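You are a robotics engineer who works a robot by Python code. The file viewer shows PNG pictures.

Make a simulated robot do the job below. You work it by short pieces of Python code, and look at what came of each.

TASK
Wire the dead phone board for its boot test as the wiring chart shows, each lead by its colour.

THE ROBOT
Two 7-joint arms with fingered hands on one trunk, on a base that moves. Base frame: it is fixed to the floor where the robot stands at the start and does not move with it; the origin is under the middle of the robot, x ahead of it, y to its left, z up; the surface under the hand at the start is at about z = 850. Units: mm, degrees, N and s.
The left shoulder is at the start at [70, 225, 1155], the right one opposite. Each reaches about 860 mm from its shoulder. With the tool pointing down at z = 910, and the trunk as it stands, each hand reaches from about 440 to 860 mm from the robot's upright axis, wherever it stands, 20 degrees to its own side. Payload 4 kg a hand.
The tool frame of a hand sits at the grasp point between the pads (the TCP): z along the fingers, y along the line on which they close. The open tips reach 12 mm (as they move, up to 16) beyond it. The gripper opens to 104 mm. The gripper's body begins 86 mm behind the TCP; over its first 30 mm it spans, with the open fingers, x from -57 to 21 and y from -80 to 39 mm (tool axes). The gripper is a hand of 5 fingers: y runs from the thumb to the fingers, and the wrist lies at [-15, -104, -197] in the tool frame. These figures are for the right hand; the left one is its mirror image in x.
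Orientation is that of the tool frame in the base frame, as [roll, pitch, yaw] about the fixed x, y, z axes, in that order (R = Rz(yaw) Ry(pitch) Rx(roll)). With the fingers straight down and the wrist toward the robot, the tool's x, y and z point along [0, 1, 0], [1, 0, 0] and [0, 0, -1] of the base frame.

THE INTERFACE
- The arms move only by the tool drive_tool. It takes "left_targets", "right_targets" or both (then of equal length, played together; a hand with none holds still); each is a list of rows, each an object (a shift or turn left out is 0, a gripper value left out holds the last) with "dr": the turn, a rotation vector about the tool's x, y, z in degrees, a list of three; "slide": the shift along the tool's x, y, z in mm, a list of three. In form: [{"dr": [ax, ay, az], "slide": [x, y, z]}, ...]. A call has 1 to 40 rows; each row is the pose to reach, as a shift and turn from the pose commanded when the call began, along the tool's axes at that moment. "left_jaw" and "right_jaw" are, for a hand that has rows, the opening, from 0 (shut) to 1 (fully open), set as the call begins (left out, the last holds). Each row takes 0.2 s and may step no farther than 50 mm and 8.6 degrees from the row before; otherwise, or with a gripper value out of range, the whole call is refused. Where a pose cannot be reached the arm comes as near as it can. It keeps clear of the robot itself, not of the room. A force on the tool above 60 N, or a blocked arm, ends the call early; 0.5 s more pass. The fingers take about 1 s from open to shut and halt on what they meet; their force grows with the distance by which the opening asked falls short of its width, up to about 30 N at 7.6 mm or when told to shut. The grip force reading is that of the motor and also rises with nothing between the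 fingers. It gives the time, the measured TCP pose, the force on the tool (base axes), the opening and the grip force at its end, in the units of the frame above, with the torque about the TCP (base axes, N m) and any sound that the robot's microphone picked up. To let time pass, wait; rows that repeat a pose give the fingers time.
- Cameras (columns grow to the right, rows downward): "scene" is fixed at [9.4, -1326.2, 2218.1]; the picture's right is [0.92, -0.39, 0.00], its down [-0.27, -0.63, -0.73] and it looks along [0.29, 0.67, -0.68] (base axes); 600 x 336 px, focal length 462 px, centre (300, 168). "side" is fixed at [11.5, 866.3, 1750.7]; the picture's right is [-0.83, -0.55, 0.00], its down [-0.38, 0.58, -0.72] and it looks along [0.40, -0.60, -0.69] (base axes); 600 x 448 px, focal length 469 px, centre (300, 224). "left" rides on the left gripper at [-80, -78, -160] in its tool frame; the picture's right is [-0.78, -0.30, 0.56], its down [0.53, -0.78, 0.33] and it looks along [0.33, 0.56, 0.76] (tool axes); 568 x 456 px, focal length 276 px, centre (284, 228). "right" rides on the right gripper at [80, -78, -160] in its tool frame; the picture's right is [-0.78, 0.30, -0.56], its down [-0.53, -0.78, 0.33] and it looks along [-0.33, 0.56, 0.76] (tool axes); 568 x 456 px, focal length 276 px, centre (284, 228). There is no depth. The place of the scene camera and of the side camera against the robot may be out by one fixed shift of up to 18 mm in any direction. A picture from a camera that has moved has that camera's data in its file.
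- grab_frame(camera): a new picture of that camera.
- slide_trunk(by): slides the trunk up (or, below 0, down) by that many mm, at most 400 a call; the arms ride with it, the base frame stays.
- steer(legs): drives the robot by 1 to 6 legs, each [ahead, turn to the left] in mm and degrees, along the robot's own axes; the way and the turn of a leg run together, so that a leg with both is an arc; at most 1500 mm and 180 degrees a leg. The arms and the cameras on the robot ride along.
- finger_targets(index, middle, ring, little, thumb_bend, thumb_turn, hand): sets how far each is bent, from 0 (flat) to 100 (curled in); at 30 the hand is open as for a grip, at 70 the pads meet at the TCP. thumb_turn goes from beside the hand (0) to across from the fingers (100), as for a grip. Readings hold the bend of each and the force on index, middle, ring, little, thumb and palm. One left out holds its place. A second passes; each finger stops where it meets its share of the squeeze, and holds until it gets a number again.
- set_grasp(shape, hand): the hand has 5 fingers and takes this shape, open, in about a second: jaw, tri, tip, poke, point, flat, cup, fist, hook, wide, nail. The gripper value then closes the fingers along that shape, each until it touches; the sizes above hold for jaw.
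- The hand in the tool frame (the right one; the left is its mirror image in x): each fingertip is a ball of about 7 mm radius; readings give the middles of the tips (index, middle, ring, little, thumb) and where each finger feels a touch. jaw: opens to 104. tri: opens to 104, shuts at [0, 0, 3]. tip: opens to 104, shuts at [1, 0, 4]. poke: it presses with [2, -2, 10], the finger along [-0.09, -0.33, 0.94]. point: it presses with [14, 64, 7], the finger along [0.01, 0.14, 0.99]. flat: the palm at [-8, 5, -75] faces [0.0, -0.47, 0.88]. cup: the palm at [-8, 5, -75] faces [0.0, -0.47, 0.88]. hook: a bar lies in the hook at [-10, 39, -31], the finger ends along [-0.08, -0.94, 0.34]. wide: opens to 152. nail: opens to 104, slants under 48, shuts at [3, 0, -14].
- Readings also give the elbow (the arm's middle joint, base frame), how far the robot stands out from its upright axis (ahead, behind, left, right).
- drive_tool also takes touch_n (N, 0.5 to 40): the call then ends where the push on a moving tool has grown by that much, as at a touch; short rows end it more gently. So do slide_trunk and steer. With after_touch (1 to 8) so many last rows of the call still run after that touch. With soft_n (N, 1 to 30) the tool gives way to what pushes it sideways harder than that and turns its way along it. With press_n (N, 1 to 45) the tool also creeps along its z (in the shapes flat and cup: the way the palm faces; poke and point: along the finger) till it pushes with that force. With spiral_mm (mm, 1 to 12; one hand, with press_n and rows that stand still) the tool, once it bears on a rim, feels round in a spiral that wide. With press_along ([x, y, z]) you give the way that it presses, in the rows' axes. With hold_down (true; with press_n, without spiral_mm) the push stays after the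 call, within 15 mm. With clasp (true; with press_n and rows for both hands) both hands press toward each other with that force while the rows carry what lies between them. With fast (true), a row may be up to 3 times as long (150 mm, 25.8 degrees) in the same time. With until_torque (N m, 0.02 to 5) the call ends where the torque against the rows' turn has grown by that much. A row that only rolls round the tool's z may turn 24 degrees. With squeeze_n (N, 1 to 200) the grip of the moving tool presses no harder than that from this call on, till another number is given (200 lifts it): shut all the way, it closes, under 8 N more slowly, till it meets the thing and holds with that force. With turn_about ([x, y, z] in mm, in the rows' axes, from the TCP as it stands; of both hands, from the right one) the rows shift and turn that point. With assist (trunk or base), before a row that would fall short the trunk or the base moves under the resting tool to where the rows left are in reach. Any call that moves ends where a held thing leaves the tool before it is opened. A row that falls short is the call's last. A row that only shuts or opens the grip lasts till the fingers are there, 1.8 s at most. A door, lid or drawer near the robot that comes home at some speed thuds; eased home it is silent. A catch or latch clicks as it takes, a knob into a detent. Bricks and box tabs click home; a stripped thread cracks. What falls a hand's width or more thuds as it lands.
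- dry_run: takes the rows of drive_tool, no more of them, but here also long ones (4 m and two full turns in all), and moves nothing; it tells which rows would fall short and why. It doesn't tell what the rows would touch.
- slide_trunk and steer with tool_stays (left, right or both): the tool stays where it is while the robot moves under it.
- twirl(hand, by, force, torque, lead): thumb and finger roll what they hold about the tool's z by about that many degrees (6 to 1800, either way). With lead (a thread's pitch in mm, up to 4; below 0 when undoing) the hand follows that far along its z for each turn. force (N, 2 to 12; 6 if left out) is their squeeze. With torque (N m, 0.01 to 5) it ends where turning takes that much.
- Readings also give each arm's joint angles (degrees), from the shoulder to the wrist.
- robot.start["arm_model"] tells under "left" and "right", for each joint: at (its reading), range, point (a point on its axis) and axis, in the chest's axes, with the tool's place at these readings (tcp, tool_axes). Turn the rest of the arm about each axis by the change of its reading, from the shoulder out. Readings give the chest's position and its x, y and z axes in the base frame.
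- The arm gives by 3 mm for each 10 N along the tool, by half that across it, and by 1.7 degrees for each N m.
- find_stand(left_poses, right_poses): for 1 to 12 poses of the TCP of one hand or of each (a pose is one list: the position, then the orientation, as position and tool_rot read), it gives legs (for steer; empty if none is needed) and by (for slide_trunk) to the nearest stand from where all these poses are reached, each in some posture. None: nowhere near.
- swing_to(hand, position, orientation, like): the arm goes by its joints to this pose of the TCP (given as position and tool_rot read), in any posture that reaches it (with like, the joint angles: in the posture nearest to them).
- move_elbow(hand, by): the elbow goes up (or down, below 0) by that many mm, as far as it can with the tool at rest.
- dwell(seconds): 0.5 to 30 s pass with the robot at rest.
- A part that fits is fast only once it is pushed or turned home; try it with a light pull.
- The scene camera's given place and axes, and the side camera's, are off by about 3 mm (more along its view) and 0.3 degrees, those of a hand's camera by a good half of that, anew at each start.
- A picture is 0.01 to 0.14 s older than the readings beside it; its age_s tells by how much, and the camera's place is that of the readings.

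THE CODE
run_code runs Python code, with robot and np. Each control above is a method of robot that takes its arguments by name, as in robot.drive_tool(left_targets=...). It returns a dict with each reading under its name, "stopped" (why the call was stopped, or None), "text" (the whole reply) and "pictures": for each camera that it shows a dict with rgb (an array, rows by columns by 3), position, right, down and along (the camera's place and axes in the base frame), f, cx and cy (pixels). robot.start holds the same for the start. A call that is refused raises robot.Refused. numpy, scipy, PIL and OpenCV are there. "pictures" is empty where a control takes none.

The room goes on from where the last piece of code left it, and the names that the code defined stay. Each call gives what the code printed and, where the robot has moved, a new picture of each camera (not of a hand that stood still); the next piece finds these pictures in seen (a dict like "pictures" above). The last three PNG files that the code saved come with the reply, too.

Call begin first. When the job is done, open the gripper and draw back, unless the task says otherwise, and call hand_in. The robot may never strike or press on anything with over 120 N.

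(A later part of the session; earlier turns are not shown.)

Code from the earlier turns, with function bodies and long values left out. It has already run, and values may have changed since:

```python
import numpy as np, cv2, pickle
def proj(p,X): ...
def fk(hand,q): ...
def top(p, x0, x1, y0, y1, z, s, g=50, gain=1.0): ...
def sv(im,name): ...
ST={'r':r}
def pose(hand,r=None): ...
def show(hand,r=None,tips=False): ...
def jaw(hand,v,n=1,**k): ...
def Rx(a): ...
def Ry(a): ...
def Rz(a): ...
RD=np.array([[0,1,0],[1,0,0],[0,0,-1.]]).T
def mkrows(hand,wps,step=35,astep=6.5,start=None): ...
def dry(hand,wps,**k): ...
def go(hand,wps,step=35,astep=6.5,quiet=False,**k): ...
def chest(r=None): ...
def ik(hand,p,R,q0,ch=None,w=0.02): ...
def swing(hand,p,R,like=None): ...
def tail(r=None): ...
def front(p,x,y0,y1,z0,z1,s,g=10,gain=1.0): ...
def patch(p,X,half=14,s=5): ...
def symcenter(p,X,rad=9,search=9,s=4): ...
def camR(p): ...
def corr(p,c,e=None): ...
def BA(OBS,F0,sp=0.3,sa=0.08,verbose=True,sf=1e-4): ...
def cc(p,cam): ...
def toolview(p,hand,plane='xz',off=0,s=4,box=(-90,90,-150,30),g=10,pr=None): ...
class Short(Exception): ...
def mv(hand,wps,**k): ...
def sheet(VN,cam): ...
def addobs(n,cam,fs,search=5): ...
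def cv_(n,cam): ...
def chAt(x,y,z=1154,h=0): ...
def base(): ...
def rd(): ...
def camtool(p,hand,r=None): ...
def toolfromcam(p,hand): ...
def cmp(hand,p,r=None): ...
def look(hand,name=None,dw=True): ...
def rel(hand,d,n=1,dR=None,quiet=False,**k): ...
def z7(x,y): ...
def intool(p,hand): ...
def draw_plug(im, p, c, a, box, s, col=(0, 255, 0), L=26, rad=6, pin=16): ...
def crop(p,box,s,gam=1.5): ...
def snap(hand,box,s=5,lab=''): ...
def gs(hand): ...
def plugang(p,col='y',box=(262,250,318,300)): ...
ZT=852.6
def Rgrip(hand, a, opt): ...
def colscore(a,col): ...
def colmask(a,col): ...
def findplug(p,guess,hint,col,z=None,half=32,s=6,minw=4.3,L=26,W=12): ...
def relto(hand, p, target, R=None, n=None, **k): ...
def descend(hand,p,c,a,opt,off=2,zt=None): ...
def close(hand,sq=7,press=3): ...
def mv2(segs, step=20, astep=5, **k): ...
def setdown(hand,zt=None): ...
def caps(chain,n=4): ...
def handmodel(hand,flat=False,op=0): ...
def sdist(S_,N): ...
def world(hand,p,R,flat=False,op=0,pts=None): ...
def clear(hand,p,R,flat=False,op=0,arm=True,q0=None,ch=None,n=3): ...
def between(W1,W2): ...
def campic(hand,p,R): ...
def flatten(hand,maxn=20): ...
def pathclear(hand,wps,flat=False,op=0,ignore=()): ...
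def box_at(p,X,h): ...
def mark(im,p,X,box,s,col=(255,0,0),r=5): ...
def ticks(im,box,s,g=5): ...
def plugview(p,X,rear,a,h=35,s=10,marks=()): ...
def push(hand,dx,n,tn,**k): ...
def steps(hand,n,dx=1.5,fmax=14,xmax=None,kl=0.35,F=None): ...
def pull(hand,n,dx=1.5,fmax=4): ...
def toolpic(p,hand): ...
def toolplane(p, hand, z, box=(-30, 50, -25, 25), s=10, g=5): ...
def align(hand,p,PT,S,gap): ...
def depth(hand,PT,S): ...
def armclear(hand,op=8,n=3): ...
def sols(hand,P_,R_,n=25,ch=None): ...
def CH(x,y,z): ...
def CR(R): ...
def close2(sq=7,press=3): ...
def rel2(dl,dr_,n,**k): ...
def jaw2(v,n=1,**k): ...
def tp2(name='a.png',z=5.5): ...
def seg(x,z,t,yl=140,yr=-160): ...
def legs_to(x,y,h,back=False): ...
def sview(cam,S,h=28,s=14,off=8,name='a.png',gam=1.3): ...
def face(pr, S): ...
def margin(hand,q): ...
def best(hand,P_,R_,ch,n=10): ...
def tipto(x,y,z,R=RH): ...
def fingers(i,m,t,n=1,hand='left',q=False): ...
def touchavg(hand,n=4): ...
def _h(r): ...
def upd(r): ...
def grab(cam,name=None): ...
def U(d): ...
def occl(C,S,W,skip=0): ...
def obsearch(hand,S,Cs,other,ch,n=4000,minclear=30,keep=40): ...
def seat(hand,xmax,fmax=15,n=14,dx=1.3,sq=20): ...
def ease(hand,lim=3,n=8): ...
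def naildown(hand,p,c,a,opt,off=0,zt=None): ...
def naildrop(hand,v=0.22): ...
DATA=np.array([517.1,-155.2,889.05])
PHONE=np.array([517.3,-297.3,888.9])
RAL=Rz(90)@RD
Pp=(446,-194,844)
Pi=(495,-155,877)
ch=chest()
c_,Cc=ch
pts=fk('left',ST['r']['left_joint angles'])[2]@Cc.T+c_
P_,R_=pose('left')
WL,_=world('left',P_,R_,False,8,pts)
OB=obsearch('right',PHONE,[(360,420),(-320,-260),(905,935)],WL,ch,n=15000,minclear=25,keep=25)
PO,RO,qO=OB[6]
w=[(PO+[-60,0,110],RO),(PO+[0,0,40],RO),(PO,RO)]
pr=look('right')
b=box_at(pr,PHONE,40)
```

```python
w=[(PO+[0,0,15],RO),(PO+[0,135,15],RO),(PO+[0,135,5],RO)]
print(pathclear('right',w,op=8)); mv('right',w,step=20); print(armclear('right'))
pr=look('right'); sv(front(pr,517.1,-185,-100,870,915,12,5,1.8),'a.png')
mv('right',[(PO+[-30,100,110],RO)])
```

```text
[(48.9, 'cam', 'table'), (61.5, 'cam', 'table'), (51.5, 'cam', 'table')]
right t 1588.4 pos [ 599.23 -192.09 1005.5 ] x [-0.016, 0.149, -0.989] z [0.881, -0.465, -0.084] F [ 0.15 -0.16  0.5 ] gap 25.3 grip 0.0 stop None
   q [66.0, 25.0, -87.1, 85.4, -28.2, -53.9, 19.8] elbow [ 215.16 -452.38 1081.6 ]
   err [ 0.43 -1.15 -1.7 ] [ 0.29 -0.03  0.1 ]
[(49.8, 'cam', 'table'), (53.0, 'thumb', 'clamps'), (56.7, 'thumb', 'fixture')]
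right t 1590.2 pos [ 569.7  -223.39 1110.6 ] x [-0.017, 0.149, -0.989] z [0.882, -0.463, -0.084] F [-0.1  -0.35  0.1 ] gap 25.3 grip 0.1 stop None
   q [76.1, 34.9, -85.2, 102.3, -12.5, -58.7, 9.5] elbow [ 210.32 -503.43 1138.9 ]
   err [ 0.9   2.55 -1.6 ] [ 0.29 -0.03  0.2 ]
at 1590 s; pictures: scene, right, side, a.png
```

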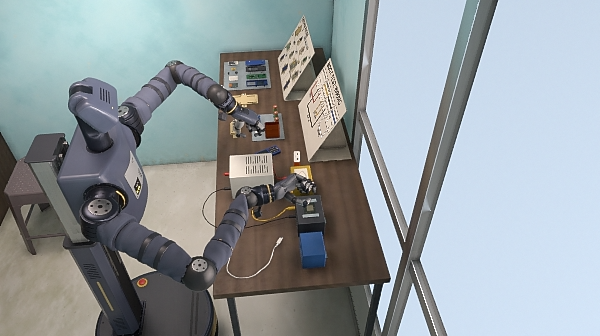

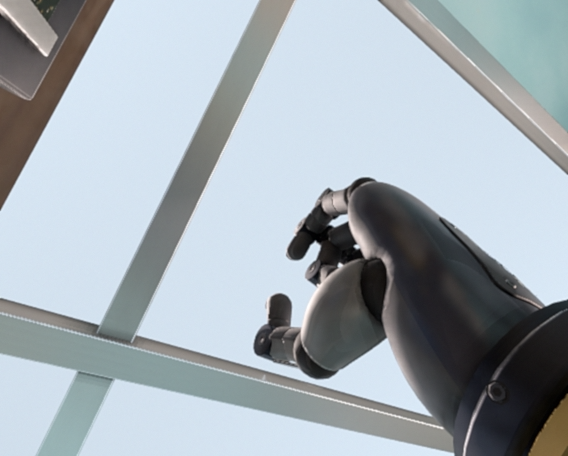

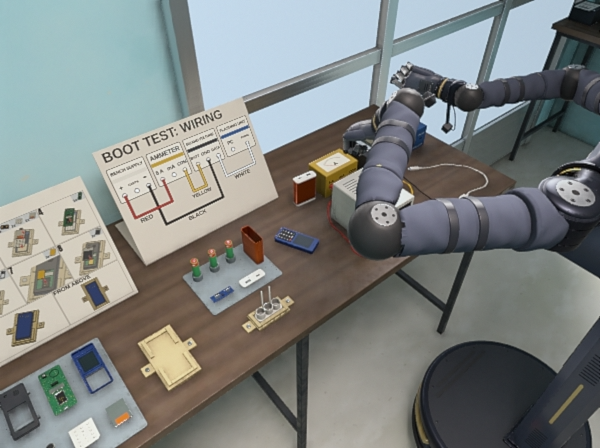

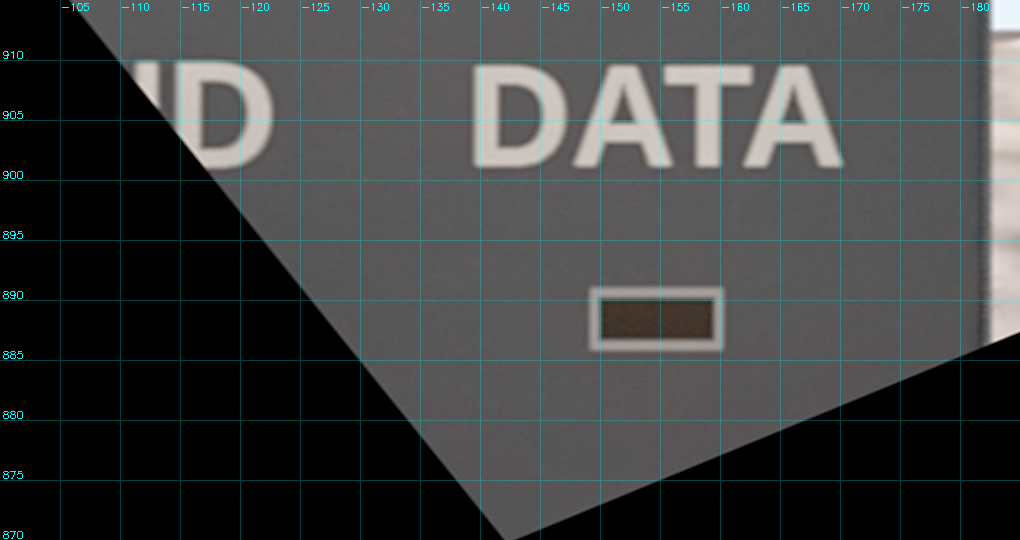

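```python
DATA=np.array([517.1,-154.9,888.7]); PHONE=np.array([517.3,-297.0,888.6])
mv('right',[((400,-400,1100),RD),((330,-520,1100),Rz(-40)@RD)])
pr=look('right'); sv(top(pr,-400,1000,-1900,-200,0,0.6,100,1.0),'a.png')
for bx,by,h,cz in [(200,-700,70,1230),(300,-720,90,1230),(330,-700,85,1200),(120,-660,60,1230)]:
    c_=chAt(bx,by,cz,h); print((bx,by,h,cz),'leg',round(np.hypot(max(233-bx,0),-385-by)))
    for P_,R_ in [(Pp,Rz(57)@RAL),(Pi,RAL),((495,-297,877),RAL),((262,-195,844),Rz(91)@RAL)]:
        print('   ',P_,sols('left',np.array(P_,float),R_,10,c_)[:1])
```

```text
right t 1595.5 pos [ 329.19 -520.87 1103.5 ] x [0.647, 0.763, -0.009] z [-0.003, -0.009, -1.0] F [-0.54 -0.27 -0.3 ] gap 25.3 grip 0.1 stop None
   q [64.0, 76.5, -41.6, 122.3, 58.8, -105.7, 72.4] elbow [  23.21 -651.89 1182.7 ]
   err [-0.81 -0.87  3.5 ] [-0.51  0.17 -0.3 ]
(200, -700, 70, 1230) leg 317
    (446, -194, 844) [(3.0, [67, -20, -90, 37, 45, -105, 135], [232, -340, 1113])]
    (495, -155, 877) [(15.8, [69, -7, -88, 59, 33, -83, 92], [174, -293, 1116])]
    (495, -297, 877) [(13.0, [67, -10, -95, 80, 34, -99, 110], [186, -306, 1105])]
    (262, -195, 844) [(9.0, [78, 11, -106, 75, -99, 106, -2], [80, -243, 1154])]
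(300, -720, 90, 1230) leg 335
    (446, -194, 844) []
    (495, -155, 877) [(5.7, [62, -17, -80, 56, -157, 78, -105], [192, -375, 1089])]
    (495, -297, 877) [(8.6, [46, -14, -79, 85, 6, -100, 81], [176, -422, 1014])]
    (262, -195, 844) [(12.0, [79, -2, -110, 65, -105, 103, -19], [106, -329, 1158])]
(330, -700, 85, 1200) leg 315
    (446, -194, 844) [(7.4, [73, -12, -98, 64, 54, -108, 139], [226, -315, 1106])]
    (495, -155, 877) [(16.3, [53, -7, -65, 78, 10, -93, 69], [191, -353, 1009])]
    (495, -297, 877) [(16.1, [82, -7, -106, 100, -134, 93, -62], [198, -296, 1151])]
    (262, -195, 844) [(3.0, [77, 14, -100, 84, 71, -112, 168], [78, -291, 1122])]
(120, -660, 60, 1230) leg 297
    (446, -194, 844) []
    (495, -155, 877) [(14.2, [73, -9, -93, 54, -141, 85, -80], [175, -255, 1134])]
    (495, -297, 877) [(6.1, [80, -17, -109, 69, 55, -91, 123], [211, -280, 1172])]
    (262, -195, 844) [(21.8, [89, 6, -125, 76, -76, 92, 7], [109, -192, 1214])]
at 1596 s; pictures: scene, right, side, a.png
```

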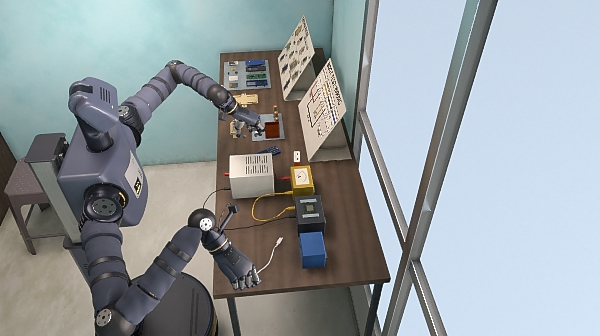

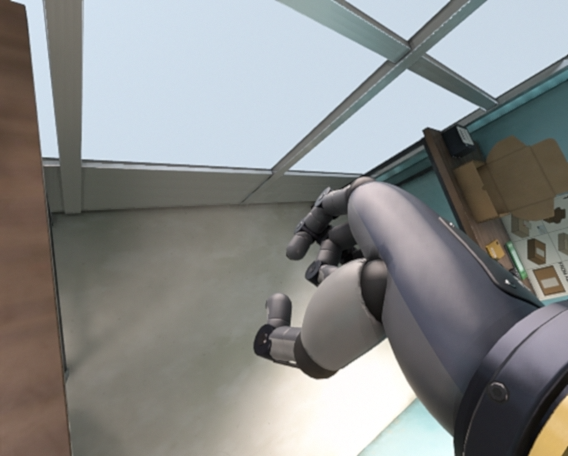

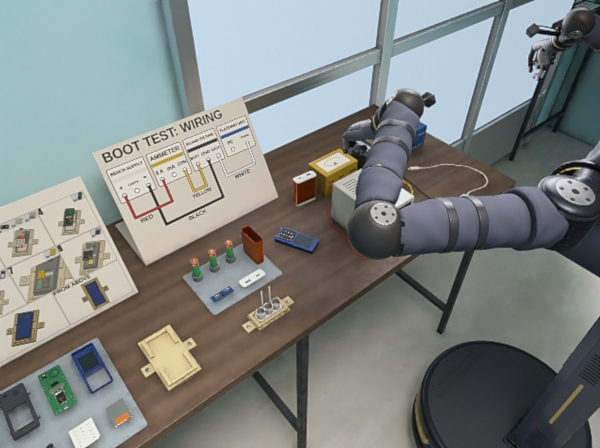

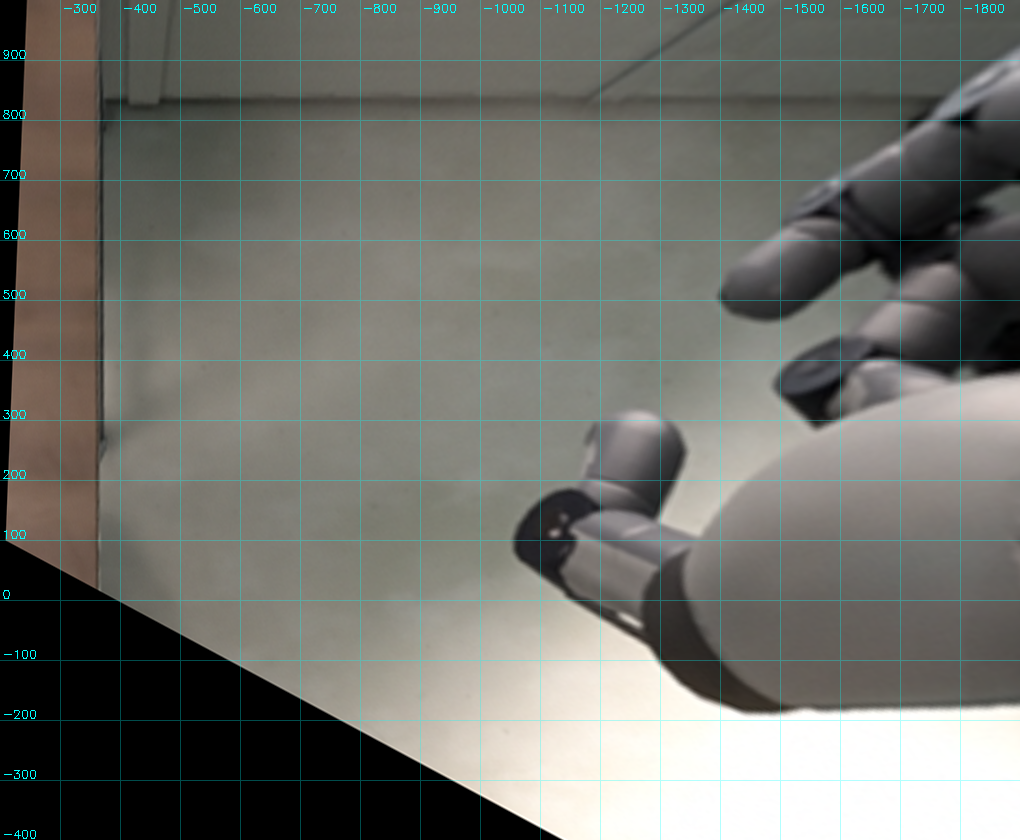

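```python
r=upd(robot.steer(legs=[[-175,0]])); print(base(),r['stopped'])
mv('right',[((230,-260,980),RD),((256,-200,895),RD)])
jaw('right',0.27)
p=look('right'); sv(top(p,225,305,-245,-145,ZT+8,10,10,1.0),'a.png')
swingA=[((262,-195,844),RD),((255,-198,875),RD),((215,-215,880),Rz(35)@RD),((140,-235,880),Rz(72)@RD),((60,-240,880),Rz(92)@RD),((110,-300,880),Rz(112)@RD),((190,-340,878),Rz(125)@RD),((262,-340,868),Rz(135)@RD),((262,-340,844),Rz(135)@RD)]
print(dry('right',swingA)['text'][:500]); print(pathclear('right',swingA,ignore=('table','apron','apronR')))
```

```text
[-314.38 -114.47    0.6 ] None
right t 1600.5 pos [ 259.68 -199.19  892.1 ] x [-0.0, 1.0, -0.002] z [-0.003, -0.002, -1.0] F [-1.24 -0.39 -0.8 ] gap 25.3 grip 0.1 stop None
   q [55.7, 29.9, -66.6, 102.3, 29.2, -83.4, 63.3] elbow [   4.3  -480.56 1043.1 ]
   err [ 3.68  0.81 -2.9 ] [-0.1  0.2 -0. ]
every row is in reach
right fingertips at the last pose, as now bent (base frame): [[137.0, -384.0, 857.0], [158.0, -402.0, 891.0], [174.0, -396.0, 900.0], [185.0, -392.0, 906.0], [157.0, -422.0, 859.0]]
[(41.1, 'index', 'blackloop'), (41.5, 'index', 'blackloop'), (45.4, 'index', 'blackloop'), (50.2, 'index', 'blackloop'), (57.2, 'middle', 'blackloop'), (68.7, 'middle', 'blackloop'), (54.3, 'thumb', 'legR'), (32.8, 'index', 'legR'), (9.0, 'thumb', 'legR')]
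at 1601 s; pictures: scene, right, left, side, a.png
```

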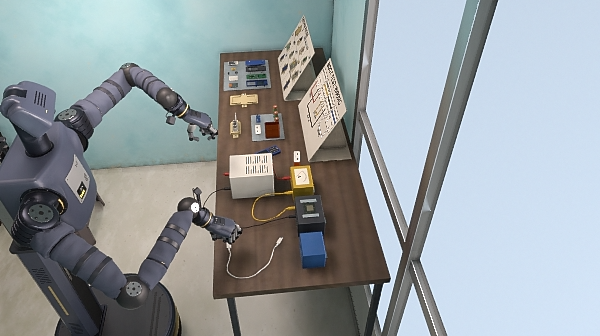

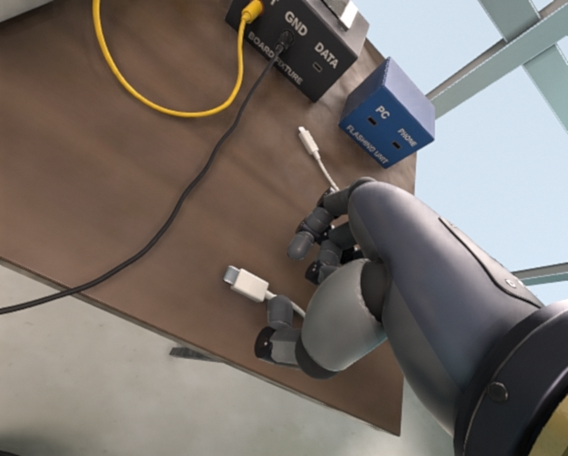

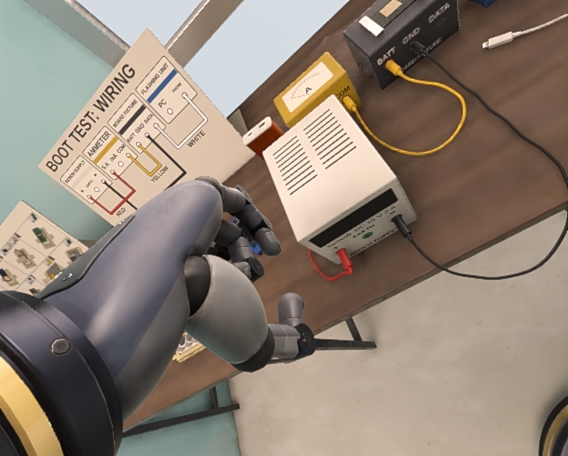

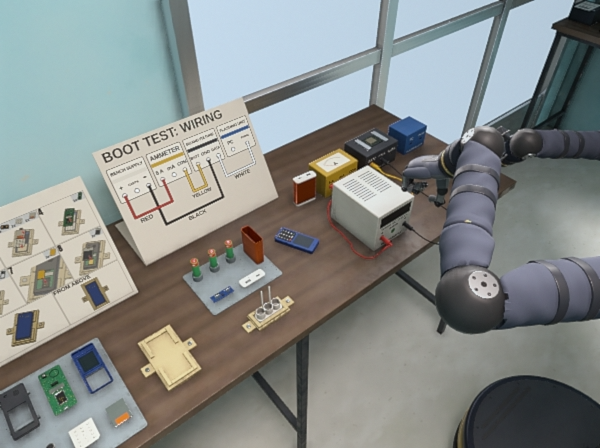

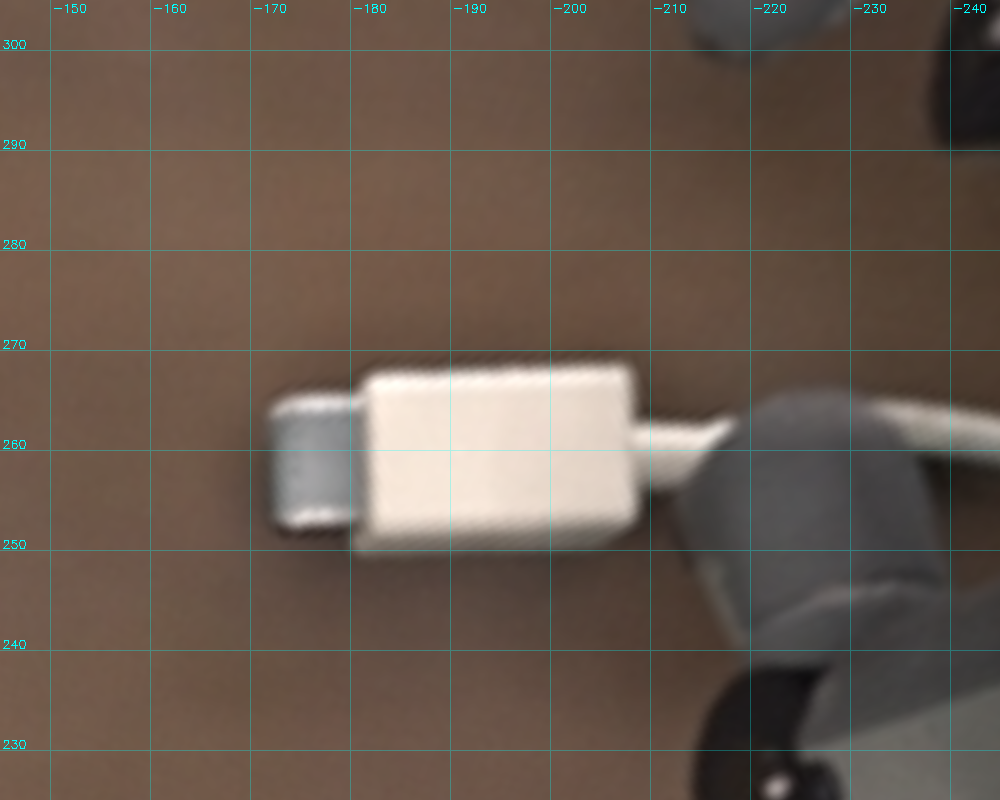

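```python
naildown('right',p,np.array([260.3,-195.0]),U(91.5),'A',off=1.0)
close('right',5,3); rel('right',[0,0,16],2,quiet=True); gs('right')
p=look('right',dw=False); sv(toolplane(p,'right',-17,(-35,40,-20,20),10),'a.png')
if ST['r']['right_finger_gap']>8:
    go('right',swingA[1:4]+[((85,-238,880),Rz(88)@RD)],step=18,astep=5); gs('right')
    pl=look('left',dw=False); sv(top(pl,40,520,-400,-100,ZT+5,2,20,1.2),'b.png')
```

```text
target [ 260.87 -197.69] at [ 261.55 -196.09  844.  ]
t 1606.2 gap 28.4 grip 0.2 ff [0.3, 0.0, 0.1, 0.0, 0.0, 0.0] tips [1.3, 20.7, -13.4] [-7.7, -3.8, -46.6] [1.1, -22.2, -15.0] touch None stopped in row 10 (right hand): the force on the tool changed by as much as was asked; the commanded pose now lies on the row's line, as far along as the tool got
t 1609.5 gap 11.7 grip 4.8 ff [8.3, 0.0, 0.1, 0.0, 5.9, 0.1] tips [3.3, 12.4, -14.5] [-7.7, -3.4, -57.1] [1.9, -14.4, -14.2] touch [[3.8, 8.6, -9.8], None, None, None, [1.7, -9.3, -14.5]] None
t 1610.2 gap 11.5 grip 4.9 ff [4.9, 0.1, 0.0, 0.1, 4.9, 0.0] tips [3.3, 12.4, -14.5] [-7.7, -3.4, -57.1] [1.9, -14.4, -14.2] touch [[2.3, 6.6, -11.7], None, None, None, [2.6, -9.0, -14.6]] None
right t 1614.9 pos [  84.99 -239.57  881.2 ] x [-0.999, 0.037, 0.01] z [-0.011, -0.001, -1.0] F [ 0.04  0.54 -1.  ] gap 12.0 grip 4.8 stop None
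   q [55.3, 56.9, -72.9, 117.8, 88.9, -56.1, -35.5] elbow [ -78.15 -601.55 1099.1 ]
   err [-0.01 -1.57  1.2 ] [-0.08  0.6  -0.1 ]
t 1614.9 gap 12.0 grip 4.8 ff [5.3, 0.0, 0.0, 0.1, 5.4, 0.0] tips [3.3, 12.4, -14.5] [-7.7, -3.4, -57.1] [1.9, -14.4, -14.2] touch [[1.0, 7.3, -11.5], None, None, None, [2.6, -8.3, -14.3]] None
at 1615 s; pictures: scene, right, side, a.png, b.png
```

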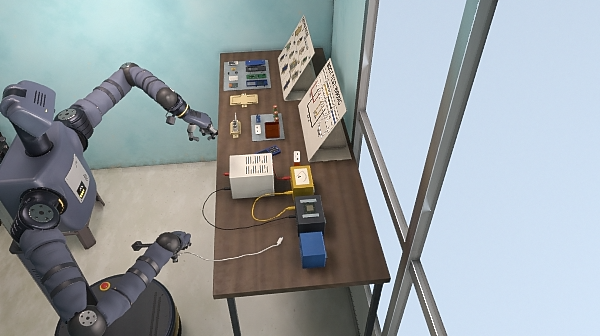

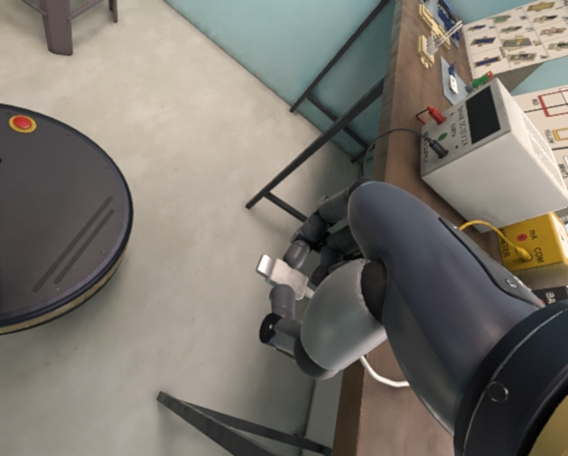

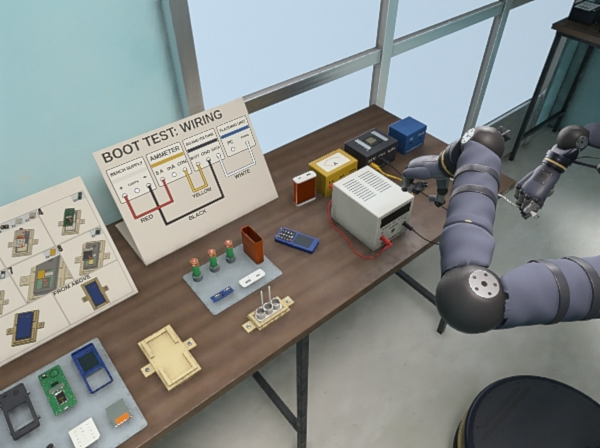

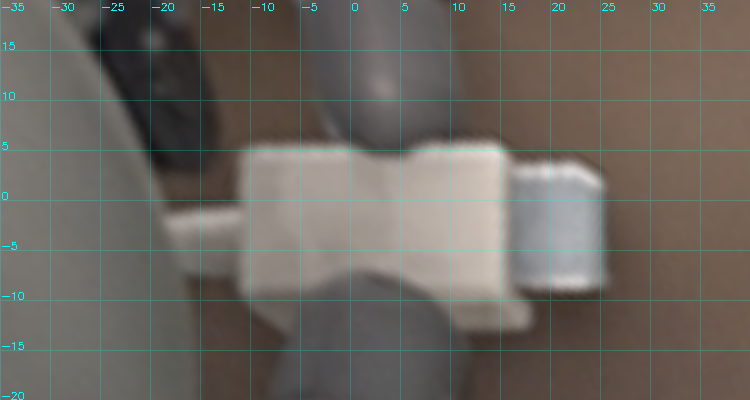

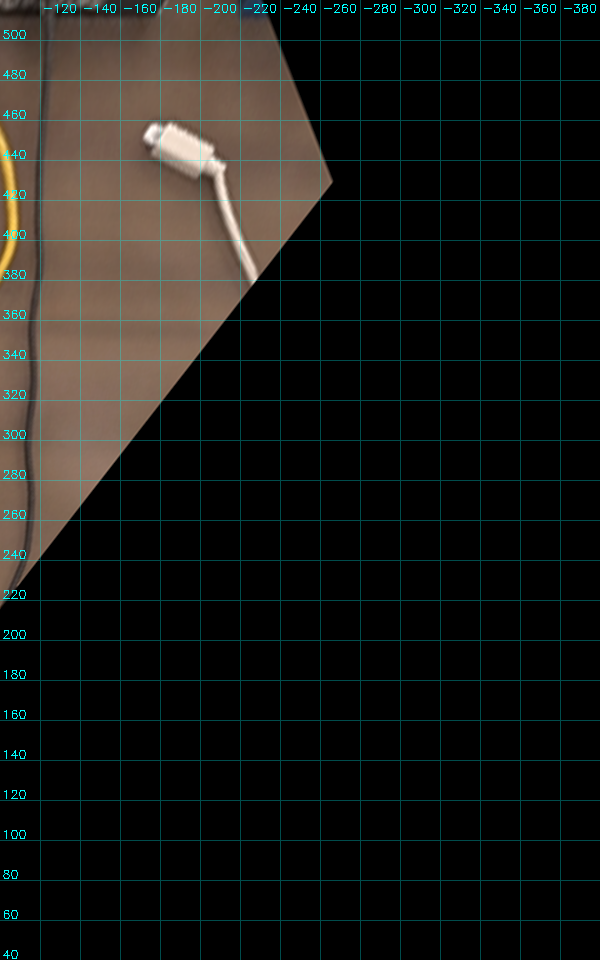

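```python
mv('right',[((35,-225,880),Rz(90)@RD)],step=10); gs('right')
pl=look('left',dw=False); sv(top(pl,300,520,-280,-100,ZT+5,4,20,1.2),'b.png')
```

```text
right t 1616.5 pos [  34.76 -225.25  879.9 ] x [-1.0, 0.0, 0.0] z [-0.0, -0.003, -1.0] F [ 0.29  0.41 -0.2 ] gap 12.0 grip 4.9 stop None
   q [52.8, 58.7, -74.4, 127.2, 81.9, -54.5, -28.8] elbow [ -88.1  -607.27 1098.6 ]
   err [-0.24 -0.25 -0.1 ] [-0.2  0.  -0. ]
t 1616.5 gap 12.0 grip 4.9 ff [5.3, 0.0, 0.0, 0.0, 5.3, 0.0] tips [3.3, 12.4, -14.5] [-7.7, -3.4, -57.1] [1.9, -14.4, -14.2] touch [[1.7, 7.9, -12.2], None, None, None, [2.0, -9.3, -13.9]] None
at 1617 s; pictures: scene, right, side, b.png
```

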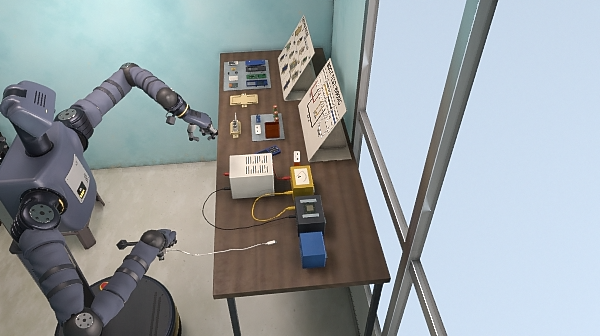

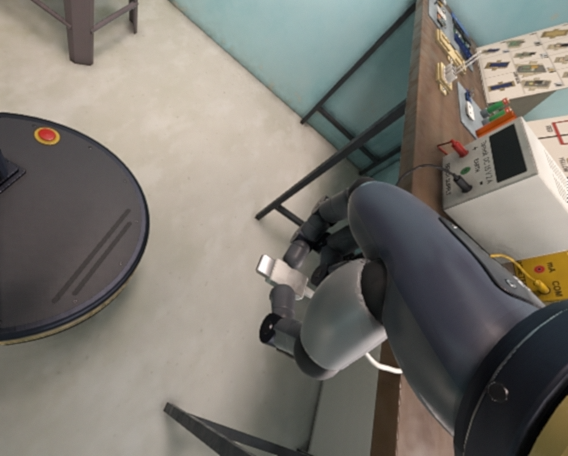

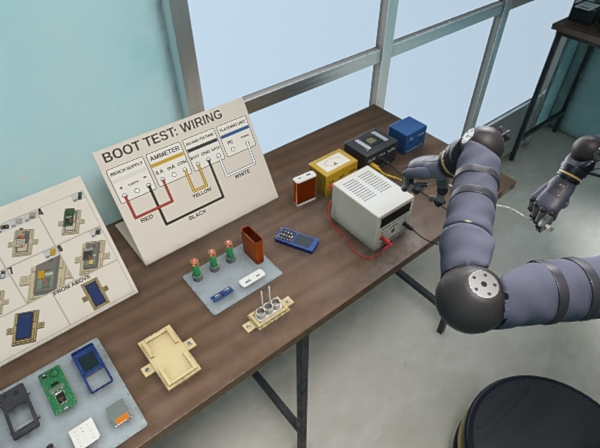

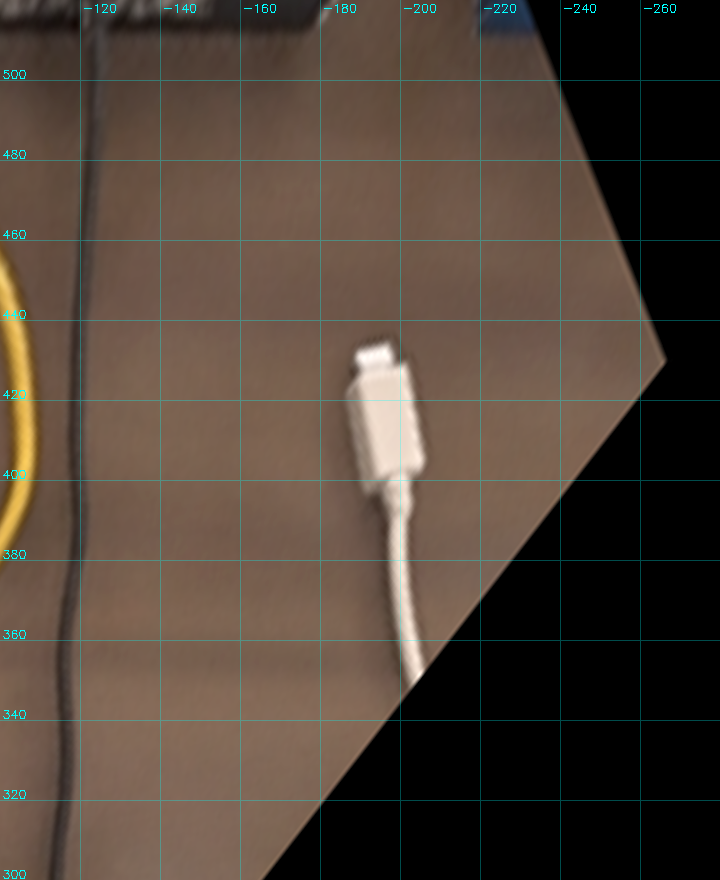

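```python
w=[((55,-280,880),Rz(115)@RD),((120,-335,880),Rz(135)@RD),((200,-350,878),Rz(145)@RD),((262,-338,870),Rz(150)@RD)]
print(dry('right',w)['text'][:200])
mv('right',w,step=15,astep=5); gs('right')
pl=look('left',dw=False); sv(top(pl,300,520,-280,-100,ZT+5,4,20,1.2),'b.png')
```

```text
every row is in reach
right fingertips at the last pose, as now bent (base frame): [[140.0, -393.0, 884.0], [158.0, -397.0, 927.0], [172.0, -387.0, 934.0], [182.0, -379.0, 940.0], [159.0, -413.0, 885.
right t 1621.6 pos [ 262.66 -337.56  871.1 ] x [-0.5, -0.866, -0.003] z [0.003, 0.002, -1.0] F [0.95 0.3  0.2 ] gap 11.5 grip 5.4 stop None
   q [73.5, 21.4, -77.2, 36.2, 102.0, -107.7, -133.4] elbow [  60.94 -436.11 1120.6 ]
   err [0.66 0.44 1.1 ] [ 0.12 -0.19 -0.  ]
t 1621.6 gap 11.5 grip 5.4 ff [5.0, 0.0, 0.0, 0.1, 5.0, 0.0] tips [3.3, 12.4, -14.5] [-7.7, -3.4, -57.1] [1.9, -14.4, -14.2] touch [[2.1, 6.8, -11.9], None, None, None, [3.2, -9.0, -14.3]] None
at 1622 s; pictures: scene, right, side, b.png
```

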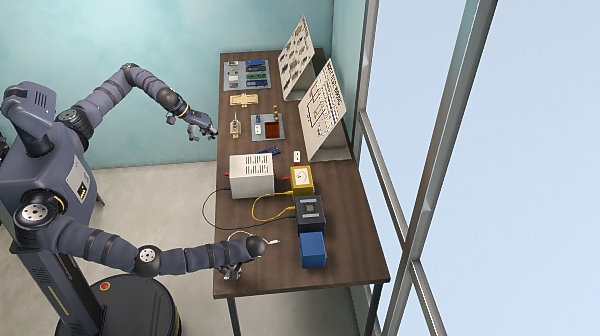

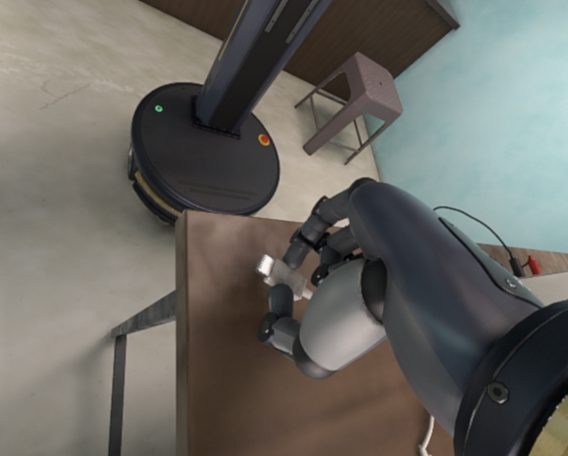

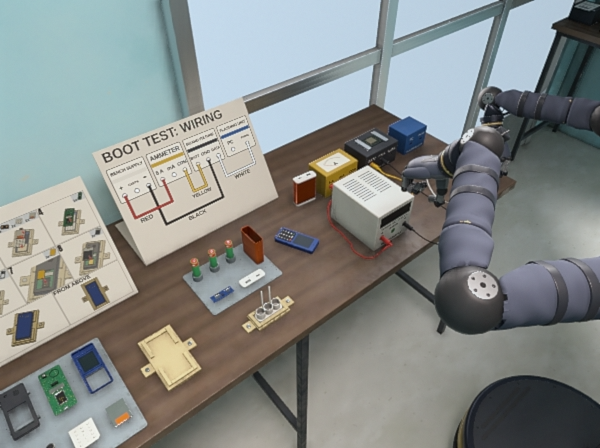

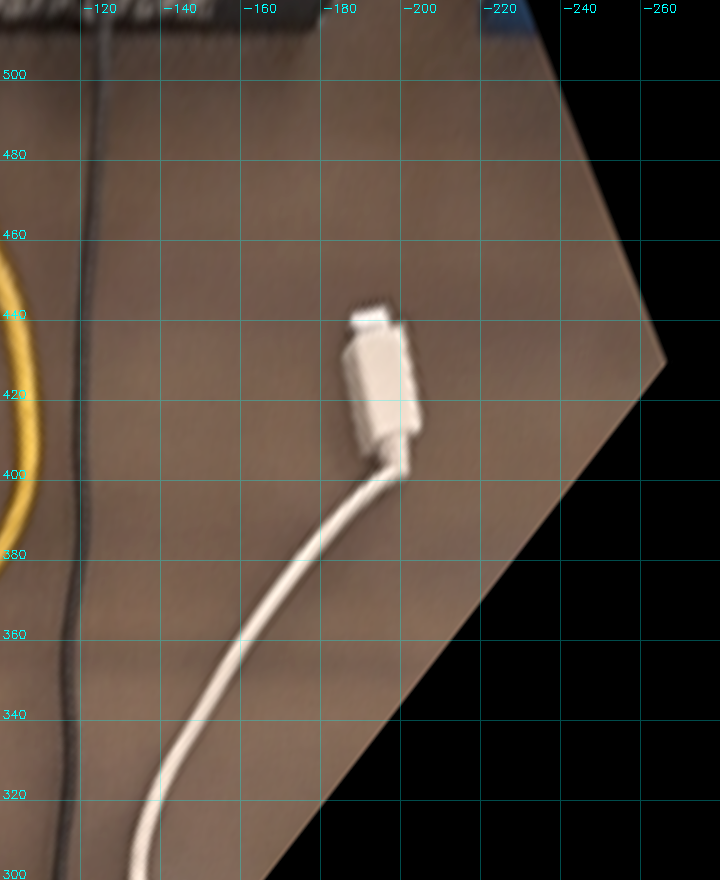

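```python
mv('right',[((275,-322,862),Rz(152)@RD)],step=10)
naildrop('right',0.29)
rel('right',[0,0,25],3,quiet=True); rel('right',[0,0,60],3,quiet=True)
mv('right',[((230,-380,1000),Rz(70)@RD),((220,-400,1020),Rz(10)@RD)])
pr=look('right'); sv(top(pr,200,520,-400,-100,ZT+5,3,20,1.2),'a.png')
```

```text
right t 1622.6 pos [ 275.72 -320.3   861.8 ] x [-0.469, -0.883, 0.003] z [-0.002, -0.003, -1.0] F [ 0.9  0.8 -0.3] gap 11.3 grip 4.6 stop None
   q [74.4, 13.9, -78.3, 24.4, 99.9, -108.4, -139.6] elbow [  72.18 -394.17 1118.2 ]
   err [ 0.72  1.7  -0.2 ] [-0.18  0.09 -0.  ]
down at [ 275.18 -321.93  844.  ]
t 1627.0 gap 30.5 grip 0.0 ff [0.5, 0.0, 0.0, 0.0, 0.0, 0.0] tips [1.7, 22.5, -14.1] [-8.1, -3.9, -47.0] [2.3, -23.5, -14.8] touch [[5.9, 19.3, -6.0], None, None, None, None] None
right t 1634.7 pos [ 218.67 -399.76 1018.4 ] x [-0.174, 0.985, 0.005] z [0.001, 0.005, -1.0] F [-0.45 -0.56  0.2 ] gap 30.2 grip 0.1 stop None
   q [70.6, 69.2, -65.4, 115.5, 65.0, -68.2, 37.8] elbow [-115.04 -639.12 1170.2 ]
   err [-1.33  0.24 -1.6 ] [ 0.31 -0.05 -0.  ]
at 1635 s; pictures: scene, right, side, a.png
```

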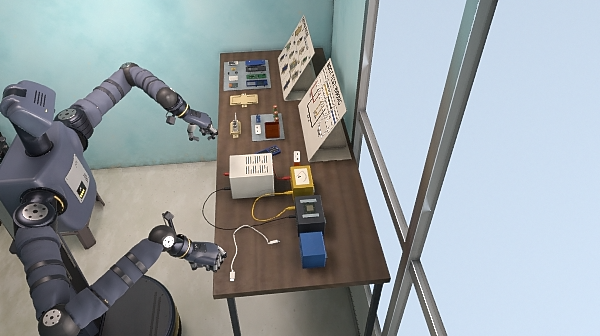

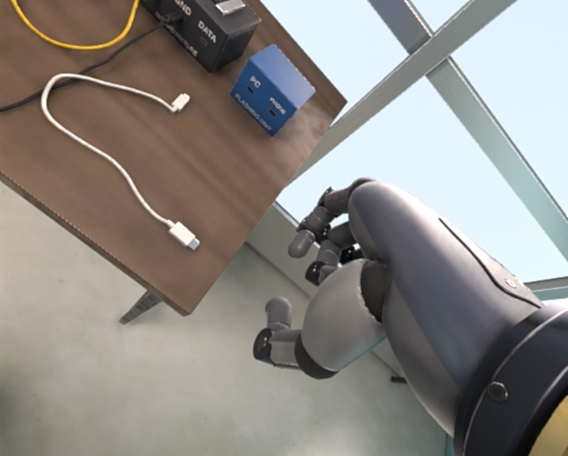

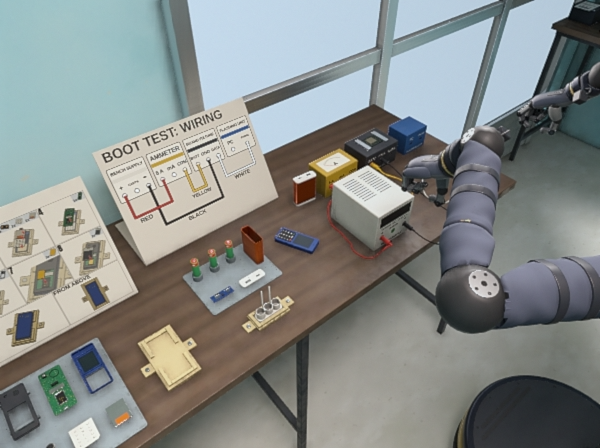

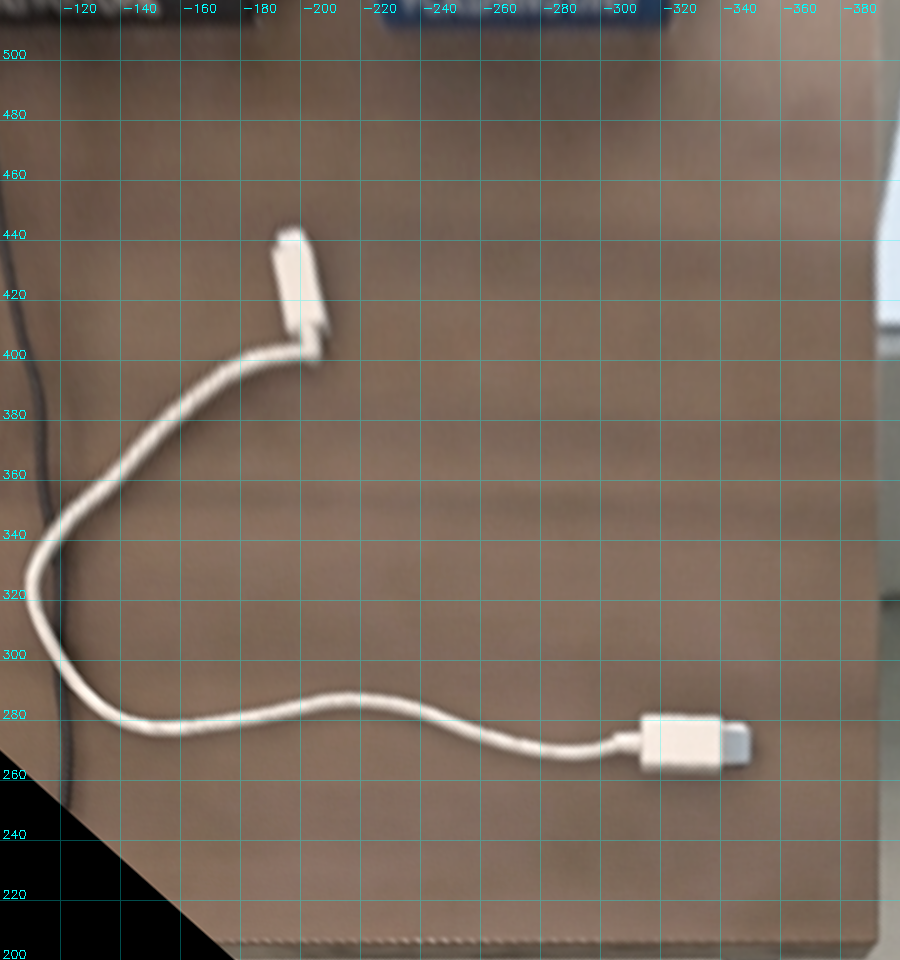

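```python
Pp=np.array([424,-199,844.]); Pi=np.array([497,-155,877.])
for bx,by,h,cz in [(-60,-300,0,1250),(-60,-340,0,1250),(-60,-340,8,1250),(-55,-380,12,1230)]:
    c_=chAt(bx,by,cz,h); print((bx,by,h,cz),'leg',round(np.hypot(233-bx,max(by+348,0))))
    for P_,R_ in [(Pp,Rz(12)@RAL),(Pi,RAL),((440,-190,1040),Rx(-20)@RAL)]:
        print('   ',P_,[s for s in sols('left',np.array(P_,float),R_,16,c_) if s[1][5]>0][:1])
```

```text
(-60, -300, 0, 1250) leg 297
    [ 424. -199.  844.] [(22.0, [86, 5, -123, 78, -90, 93, -4], [338, -63, 1213])]
    [ 497. -155.  877.] [(18.3, [85, 12, -115, 74, -104, 97, -25], [334, -24, 1212])]
    (440, -190, 1040) [(28.3, [112, 25, -116, 101, -79, 87, -20], [298, 46, 1357])]
(-60, -340, 0, 1250) leg 293
    [ 424. -199.  844.] [(13.5, [78, 15, -111, 83, -103, 101, -6], [325, -46, 1177])]
    [ 497. -155.  877.] [(5.3, [30, -18, -3, 78, 126, 110, -96], [186, -216, 990])]
    (440, -190, 1040) [(10.6, [126, 22, -136, 103, -68, 72, -28], [270, -5, 1422])]
(-60, -340, 8, 1250) leg 293
    [ 424. -199.  844.] [(3.0, [96, -10, -144, 74, -72, 77, -13], [307, -132, 1268])]
    [ 497. -155.  877.] [(20.3, [84, 6, -116, 67, -106, 95, -32], [300, -47, 1209])]
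    (440, -190, 1040) [(12.7, [95, 23, -94, 95, -93, 102, -27], [269, 47, 1275])]
(-55, -380, 12, 1230) leg 288
    [ 424. -199.  844.] [(22.3, [89, 1, -125, 77, -92, 92, -13], [291, -86, 1212])]
    [ 497. -155.  877.] [(9.1, [75, 10, -95, 69, -125, 106, -42], [269, -44, 1144])]
    (440, -190, 1040) [(28.6, [113, 20, -116, 94, -78, 86, -34], [234, 9, 1347])]
at 1635 s; pictures: none, as the robot has not moved
```

```python
upd(robot.slide_trunk(by=float(1250-chest()[0][2])))
r=upd(robot.steer(legs=legs_to(-62,-300,0))); print(base(),r['stopped'],chest()[0])
swing('left',[440,-190,1060],Rx(-20)@RAL,like=[112,25,-116,101,-79,87,-20])
ch=chest()
q,e,pts=ik('left',Pi,RAL,[85,12,-115,74,-104,97,-25],ch); W1,_=world('left',Pi,RAL,False,14,pts)
q,e,pts=ik('left',Pp,Rz(12)@RAL,[86,5,-123,78,-90,93,-4],ch); W2,_=world('left',Pp,Rz(12)@RAL,False,14,pts)
W3,_=world('left',Pp+[0,0,60],Rz(12)@RAL,False,14)
OB=obsearch('right',DATA-[5,0,0],[(465,492),(-400,-290),(900,960)],np.vstack([W1,W2,W3]),ch,n=20000,minclear=20,keep=25)
```

```text
[ -66.15 -297.74   -0.8 ] None [ -67.49 -296.8  1249.1 ]
left t 1646.4 pos [ 440.89 -189.46 1059.3 ] x [-1.0, 0.003, 0.003] z [-0.004, -0.335, -0.942] F [ 0.25 -0.13 -0.3 ] gap 30.0 grip 0.1 stop None
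   q [113.2, 25.2, -114.1, 99.0, -77.2, 90.0, -21.9] elbow [ 294.15   49.3  1360.9 ]
at 1646 s; pictures: scene, right, left, side
```

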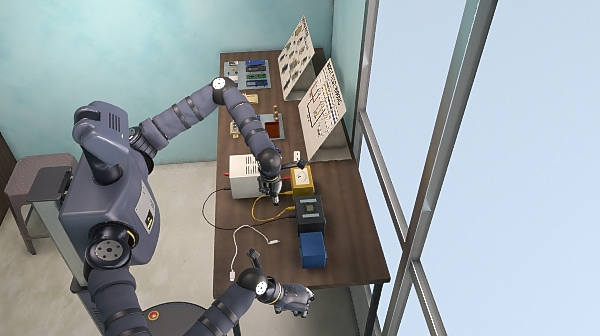

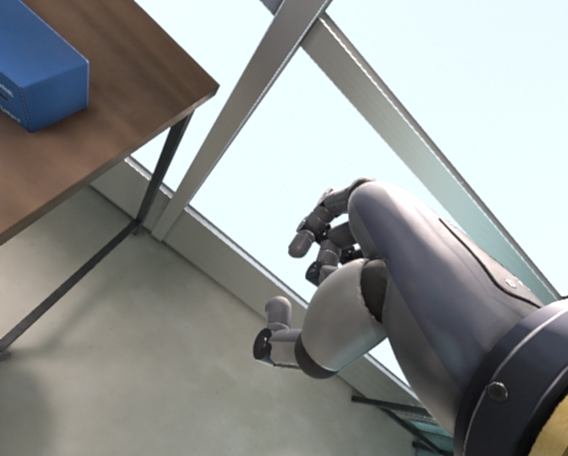

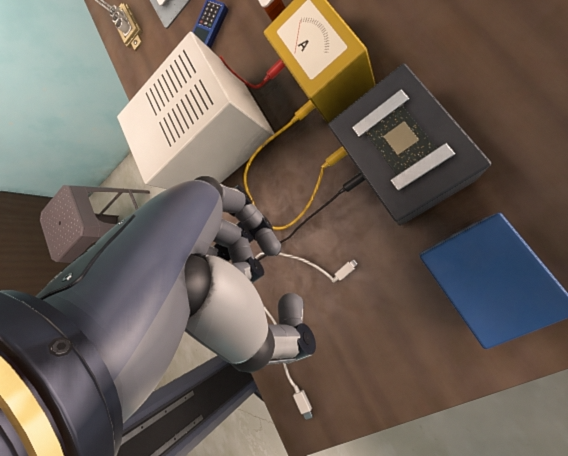

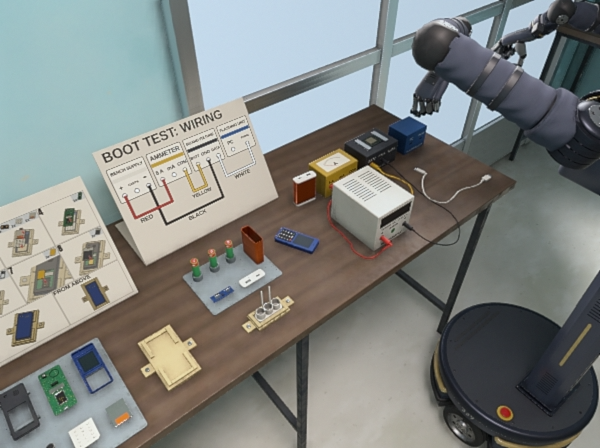

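```python
WO=np.vstack([W1,W2,W3])
OB=obsearch('right',DATA-[5,0,0],[(455,505),(-450,-280),(890,975)],WO[::2],ch,n=60000,minclear=18,keep=60)
```

```text
0 157 C [ 474. -405.  910.] P [ 640. -304.  922.] z [ 0.67  0.54 -0.51] (40.6, [49, 18, -62, 50, -12, 35, 33], [248, -610, 1046]) (20.3, 'thumb', 'flash') 57
1 174 C [ 473. -435.  911.] P [ 630. -327.  952.] z [ 0.72  0.59 -0.38] (29.8, [36, 7, -17, 54, 117, -53, -134], [209, -560, 992]) (32.1, 'index', 'flash') 63
2 177 C [ 459. -432.  902.] P [ 613. -329.  961.] z [ 0.76  0.58 -0.29] (37.9, [35, 15, -32, 59, -39, 46, 33], [198, -601, 993]) (24.9, 'thumb', 'flash') 53
3 193 C [ 477. -430.  960.] P [ 632. -314.  940.] z [ 0.55  0.53 -0.64] (14.4, [75, 22, -111, 55, -143, -36, -158], [299, -636, 1160]) (26.3, 'index', 'flash') 57
4 195 C [ 471. -441.  948.] P [ 632. -331.  940.] z [ 0.65  0.47 -0.6 ] (50.4, [62, 27, -84, 61, 1, 28, 32], [267, -662, 1108]) (25.3, 'index', 'flash') 65
5 201 C [ 483. -431.  959.] P [ 633. -308.  945.] z [ 0.6   0.5  -0.63] (35.6, [45, 13, -35, 56, 108, -47, -113], [242, -588, 1030]) (26.7, 'index', 'flash') 46
6 202 C [ 476. -441.  936.] P [ 628. -319.  950.] z [ 0.69  0.51 -0.51] (32.0, [38, 9, -22, 59, 102, -51, -123], [217, -571, 1002]) (26.0, 'index', 'flash') 49
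7 204 C [ 495. -441.  908.] P [ 633. -310.  950.] z [ 0.75  0.55 -0.37] (45.9, [62, 23, -86, 53, 10, 41, 5], [274, -637, 1101]) (25.7, 'index', 'flash') 47
8 215 C [ 494. -445.  901.] P [ 628. -310.  945.] z [ 0.72  0.59 -0.37] (34.8, [43, 12, -34, 50, -55, 54, 32], [234, -584, 1020]) (19.3, 'index', 'flash') 50
at 1646 s; pictures: none, as the robot has not moved
```

```python
PO,RO,qO=OB[7]
w=[(PO+[-40,-120,110],RO),(PO+[0,-30,50],RO),(PO+[0,0,5],RO)]
print(pathclear('right',w,op=10)); mv('right',w[:2]); print(armclear('right')); mv('right',w[2:],step=12); print(armclear('right'))
pr=look('right'); bD=box_at(pr,DATA-[14,0,0],32); im=crop(pr,bD,12,1.6); mark(im,pr,DATA,bD,12); ticks(im,bD,12); sv(im,'b.png')
u=proj(pr,DATA); print(u,[proj(pr,DATA+e)-u for e in np.eye(3)])
jaw('left',0.22,n=2)
mv('left',[((425,-197,930),Rx(-10)@RAL),((420,-199,888),Rz(12)@RAL)]); print(armclear('left',op=14))
p=look('left'); sv(top(p,385,465,-245,-145,ZT+7,10,10,1.0),'a.png')
```

```text
[(151.0, 'index', 'flash'), (69.5, 'index', 'flash'), (30.8, 'index', 'flash')]
right t 1651.4 pos [ 630.23 -340.7  1002.8 ] x [-0.574, 0.248, -0.78] z [0.746, 0.551, -0.374] F [0.2  0.38 0.  ] gap 30.2 grip 0.1 stop None
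   q [83.1, 26.8, -121.1, 61.8, 50.1, 46.3, -10.1] elbow [ 296.06 -658.97 1198.6 ]
   err [-3.2  -0.8   2.99] [ 0.3   0.18 -0.06]
[(70.7, 'index', 'flash'), (107.7, 'cam', 'table'), (139.0, 'cam', 'apronR')]
right t 1652.9 pos [ 635.7  -307.15  952.3 ] x [-0.571, 0.239, -0.786] z [0.747, 0.549, -0.376] F [ 0.21 -0.35  0.3 ] gap 30.2 grip 0.0 stop None
   q [75.9, 19.5, -119.1, 51.7, 49.3, 47.8, -11.7] elbow [ 301.6  -621.63 1159.6 ]
   err [ 2.28  2.74 -2.51] [-0.3  -0.11  0.09]
[(28.8, 'index', 'flash'), (48.0, 'cam', 'table'), (79.4, 'cam', 'apronR')]
[168.4   54.72] [array([0.2 , 1.44]), array([ 0.1 , -0.09]), array([1.31, 0.08])]
left t 1656.5 pos [ 421.   -200.27  888.1 ] x [-0.977, -0.211, 0.003] z [-0.002, -0.006, -1.0] F [ 0.81 -0.59 -0.2 ] gap 22.2 grip 0.1 stop None
   q [91.2, 7.0, -121.8, 82.5, -86.1, 95.5, -3.2] elbow [ 333.73  -51.9  1247.6 ]
   err [ 1.   -1.27  0.1 ] [-0.34  0.13  0.2 ]
[(24.3, 'index', 'table'), (74.6, 'thumb', 'flash'), (85.0, 'thumb', 'fixture')]
at 1657 s; pictures: scene, right, left, side, b.png, a.png
```

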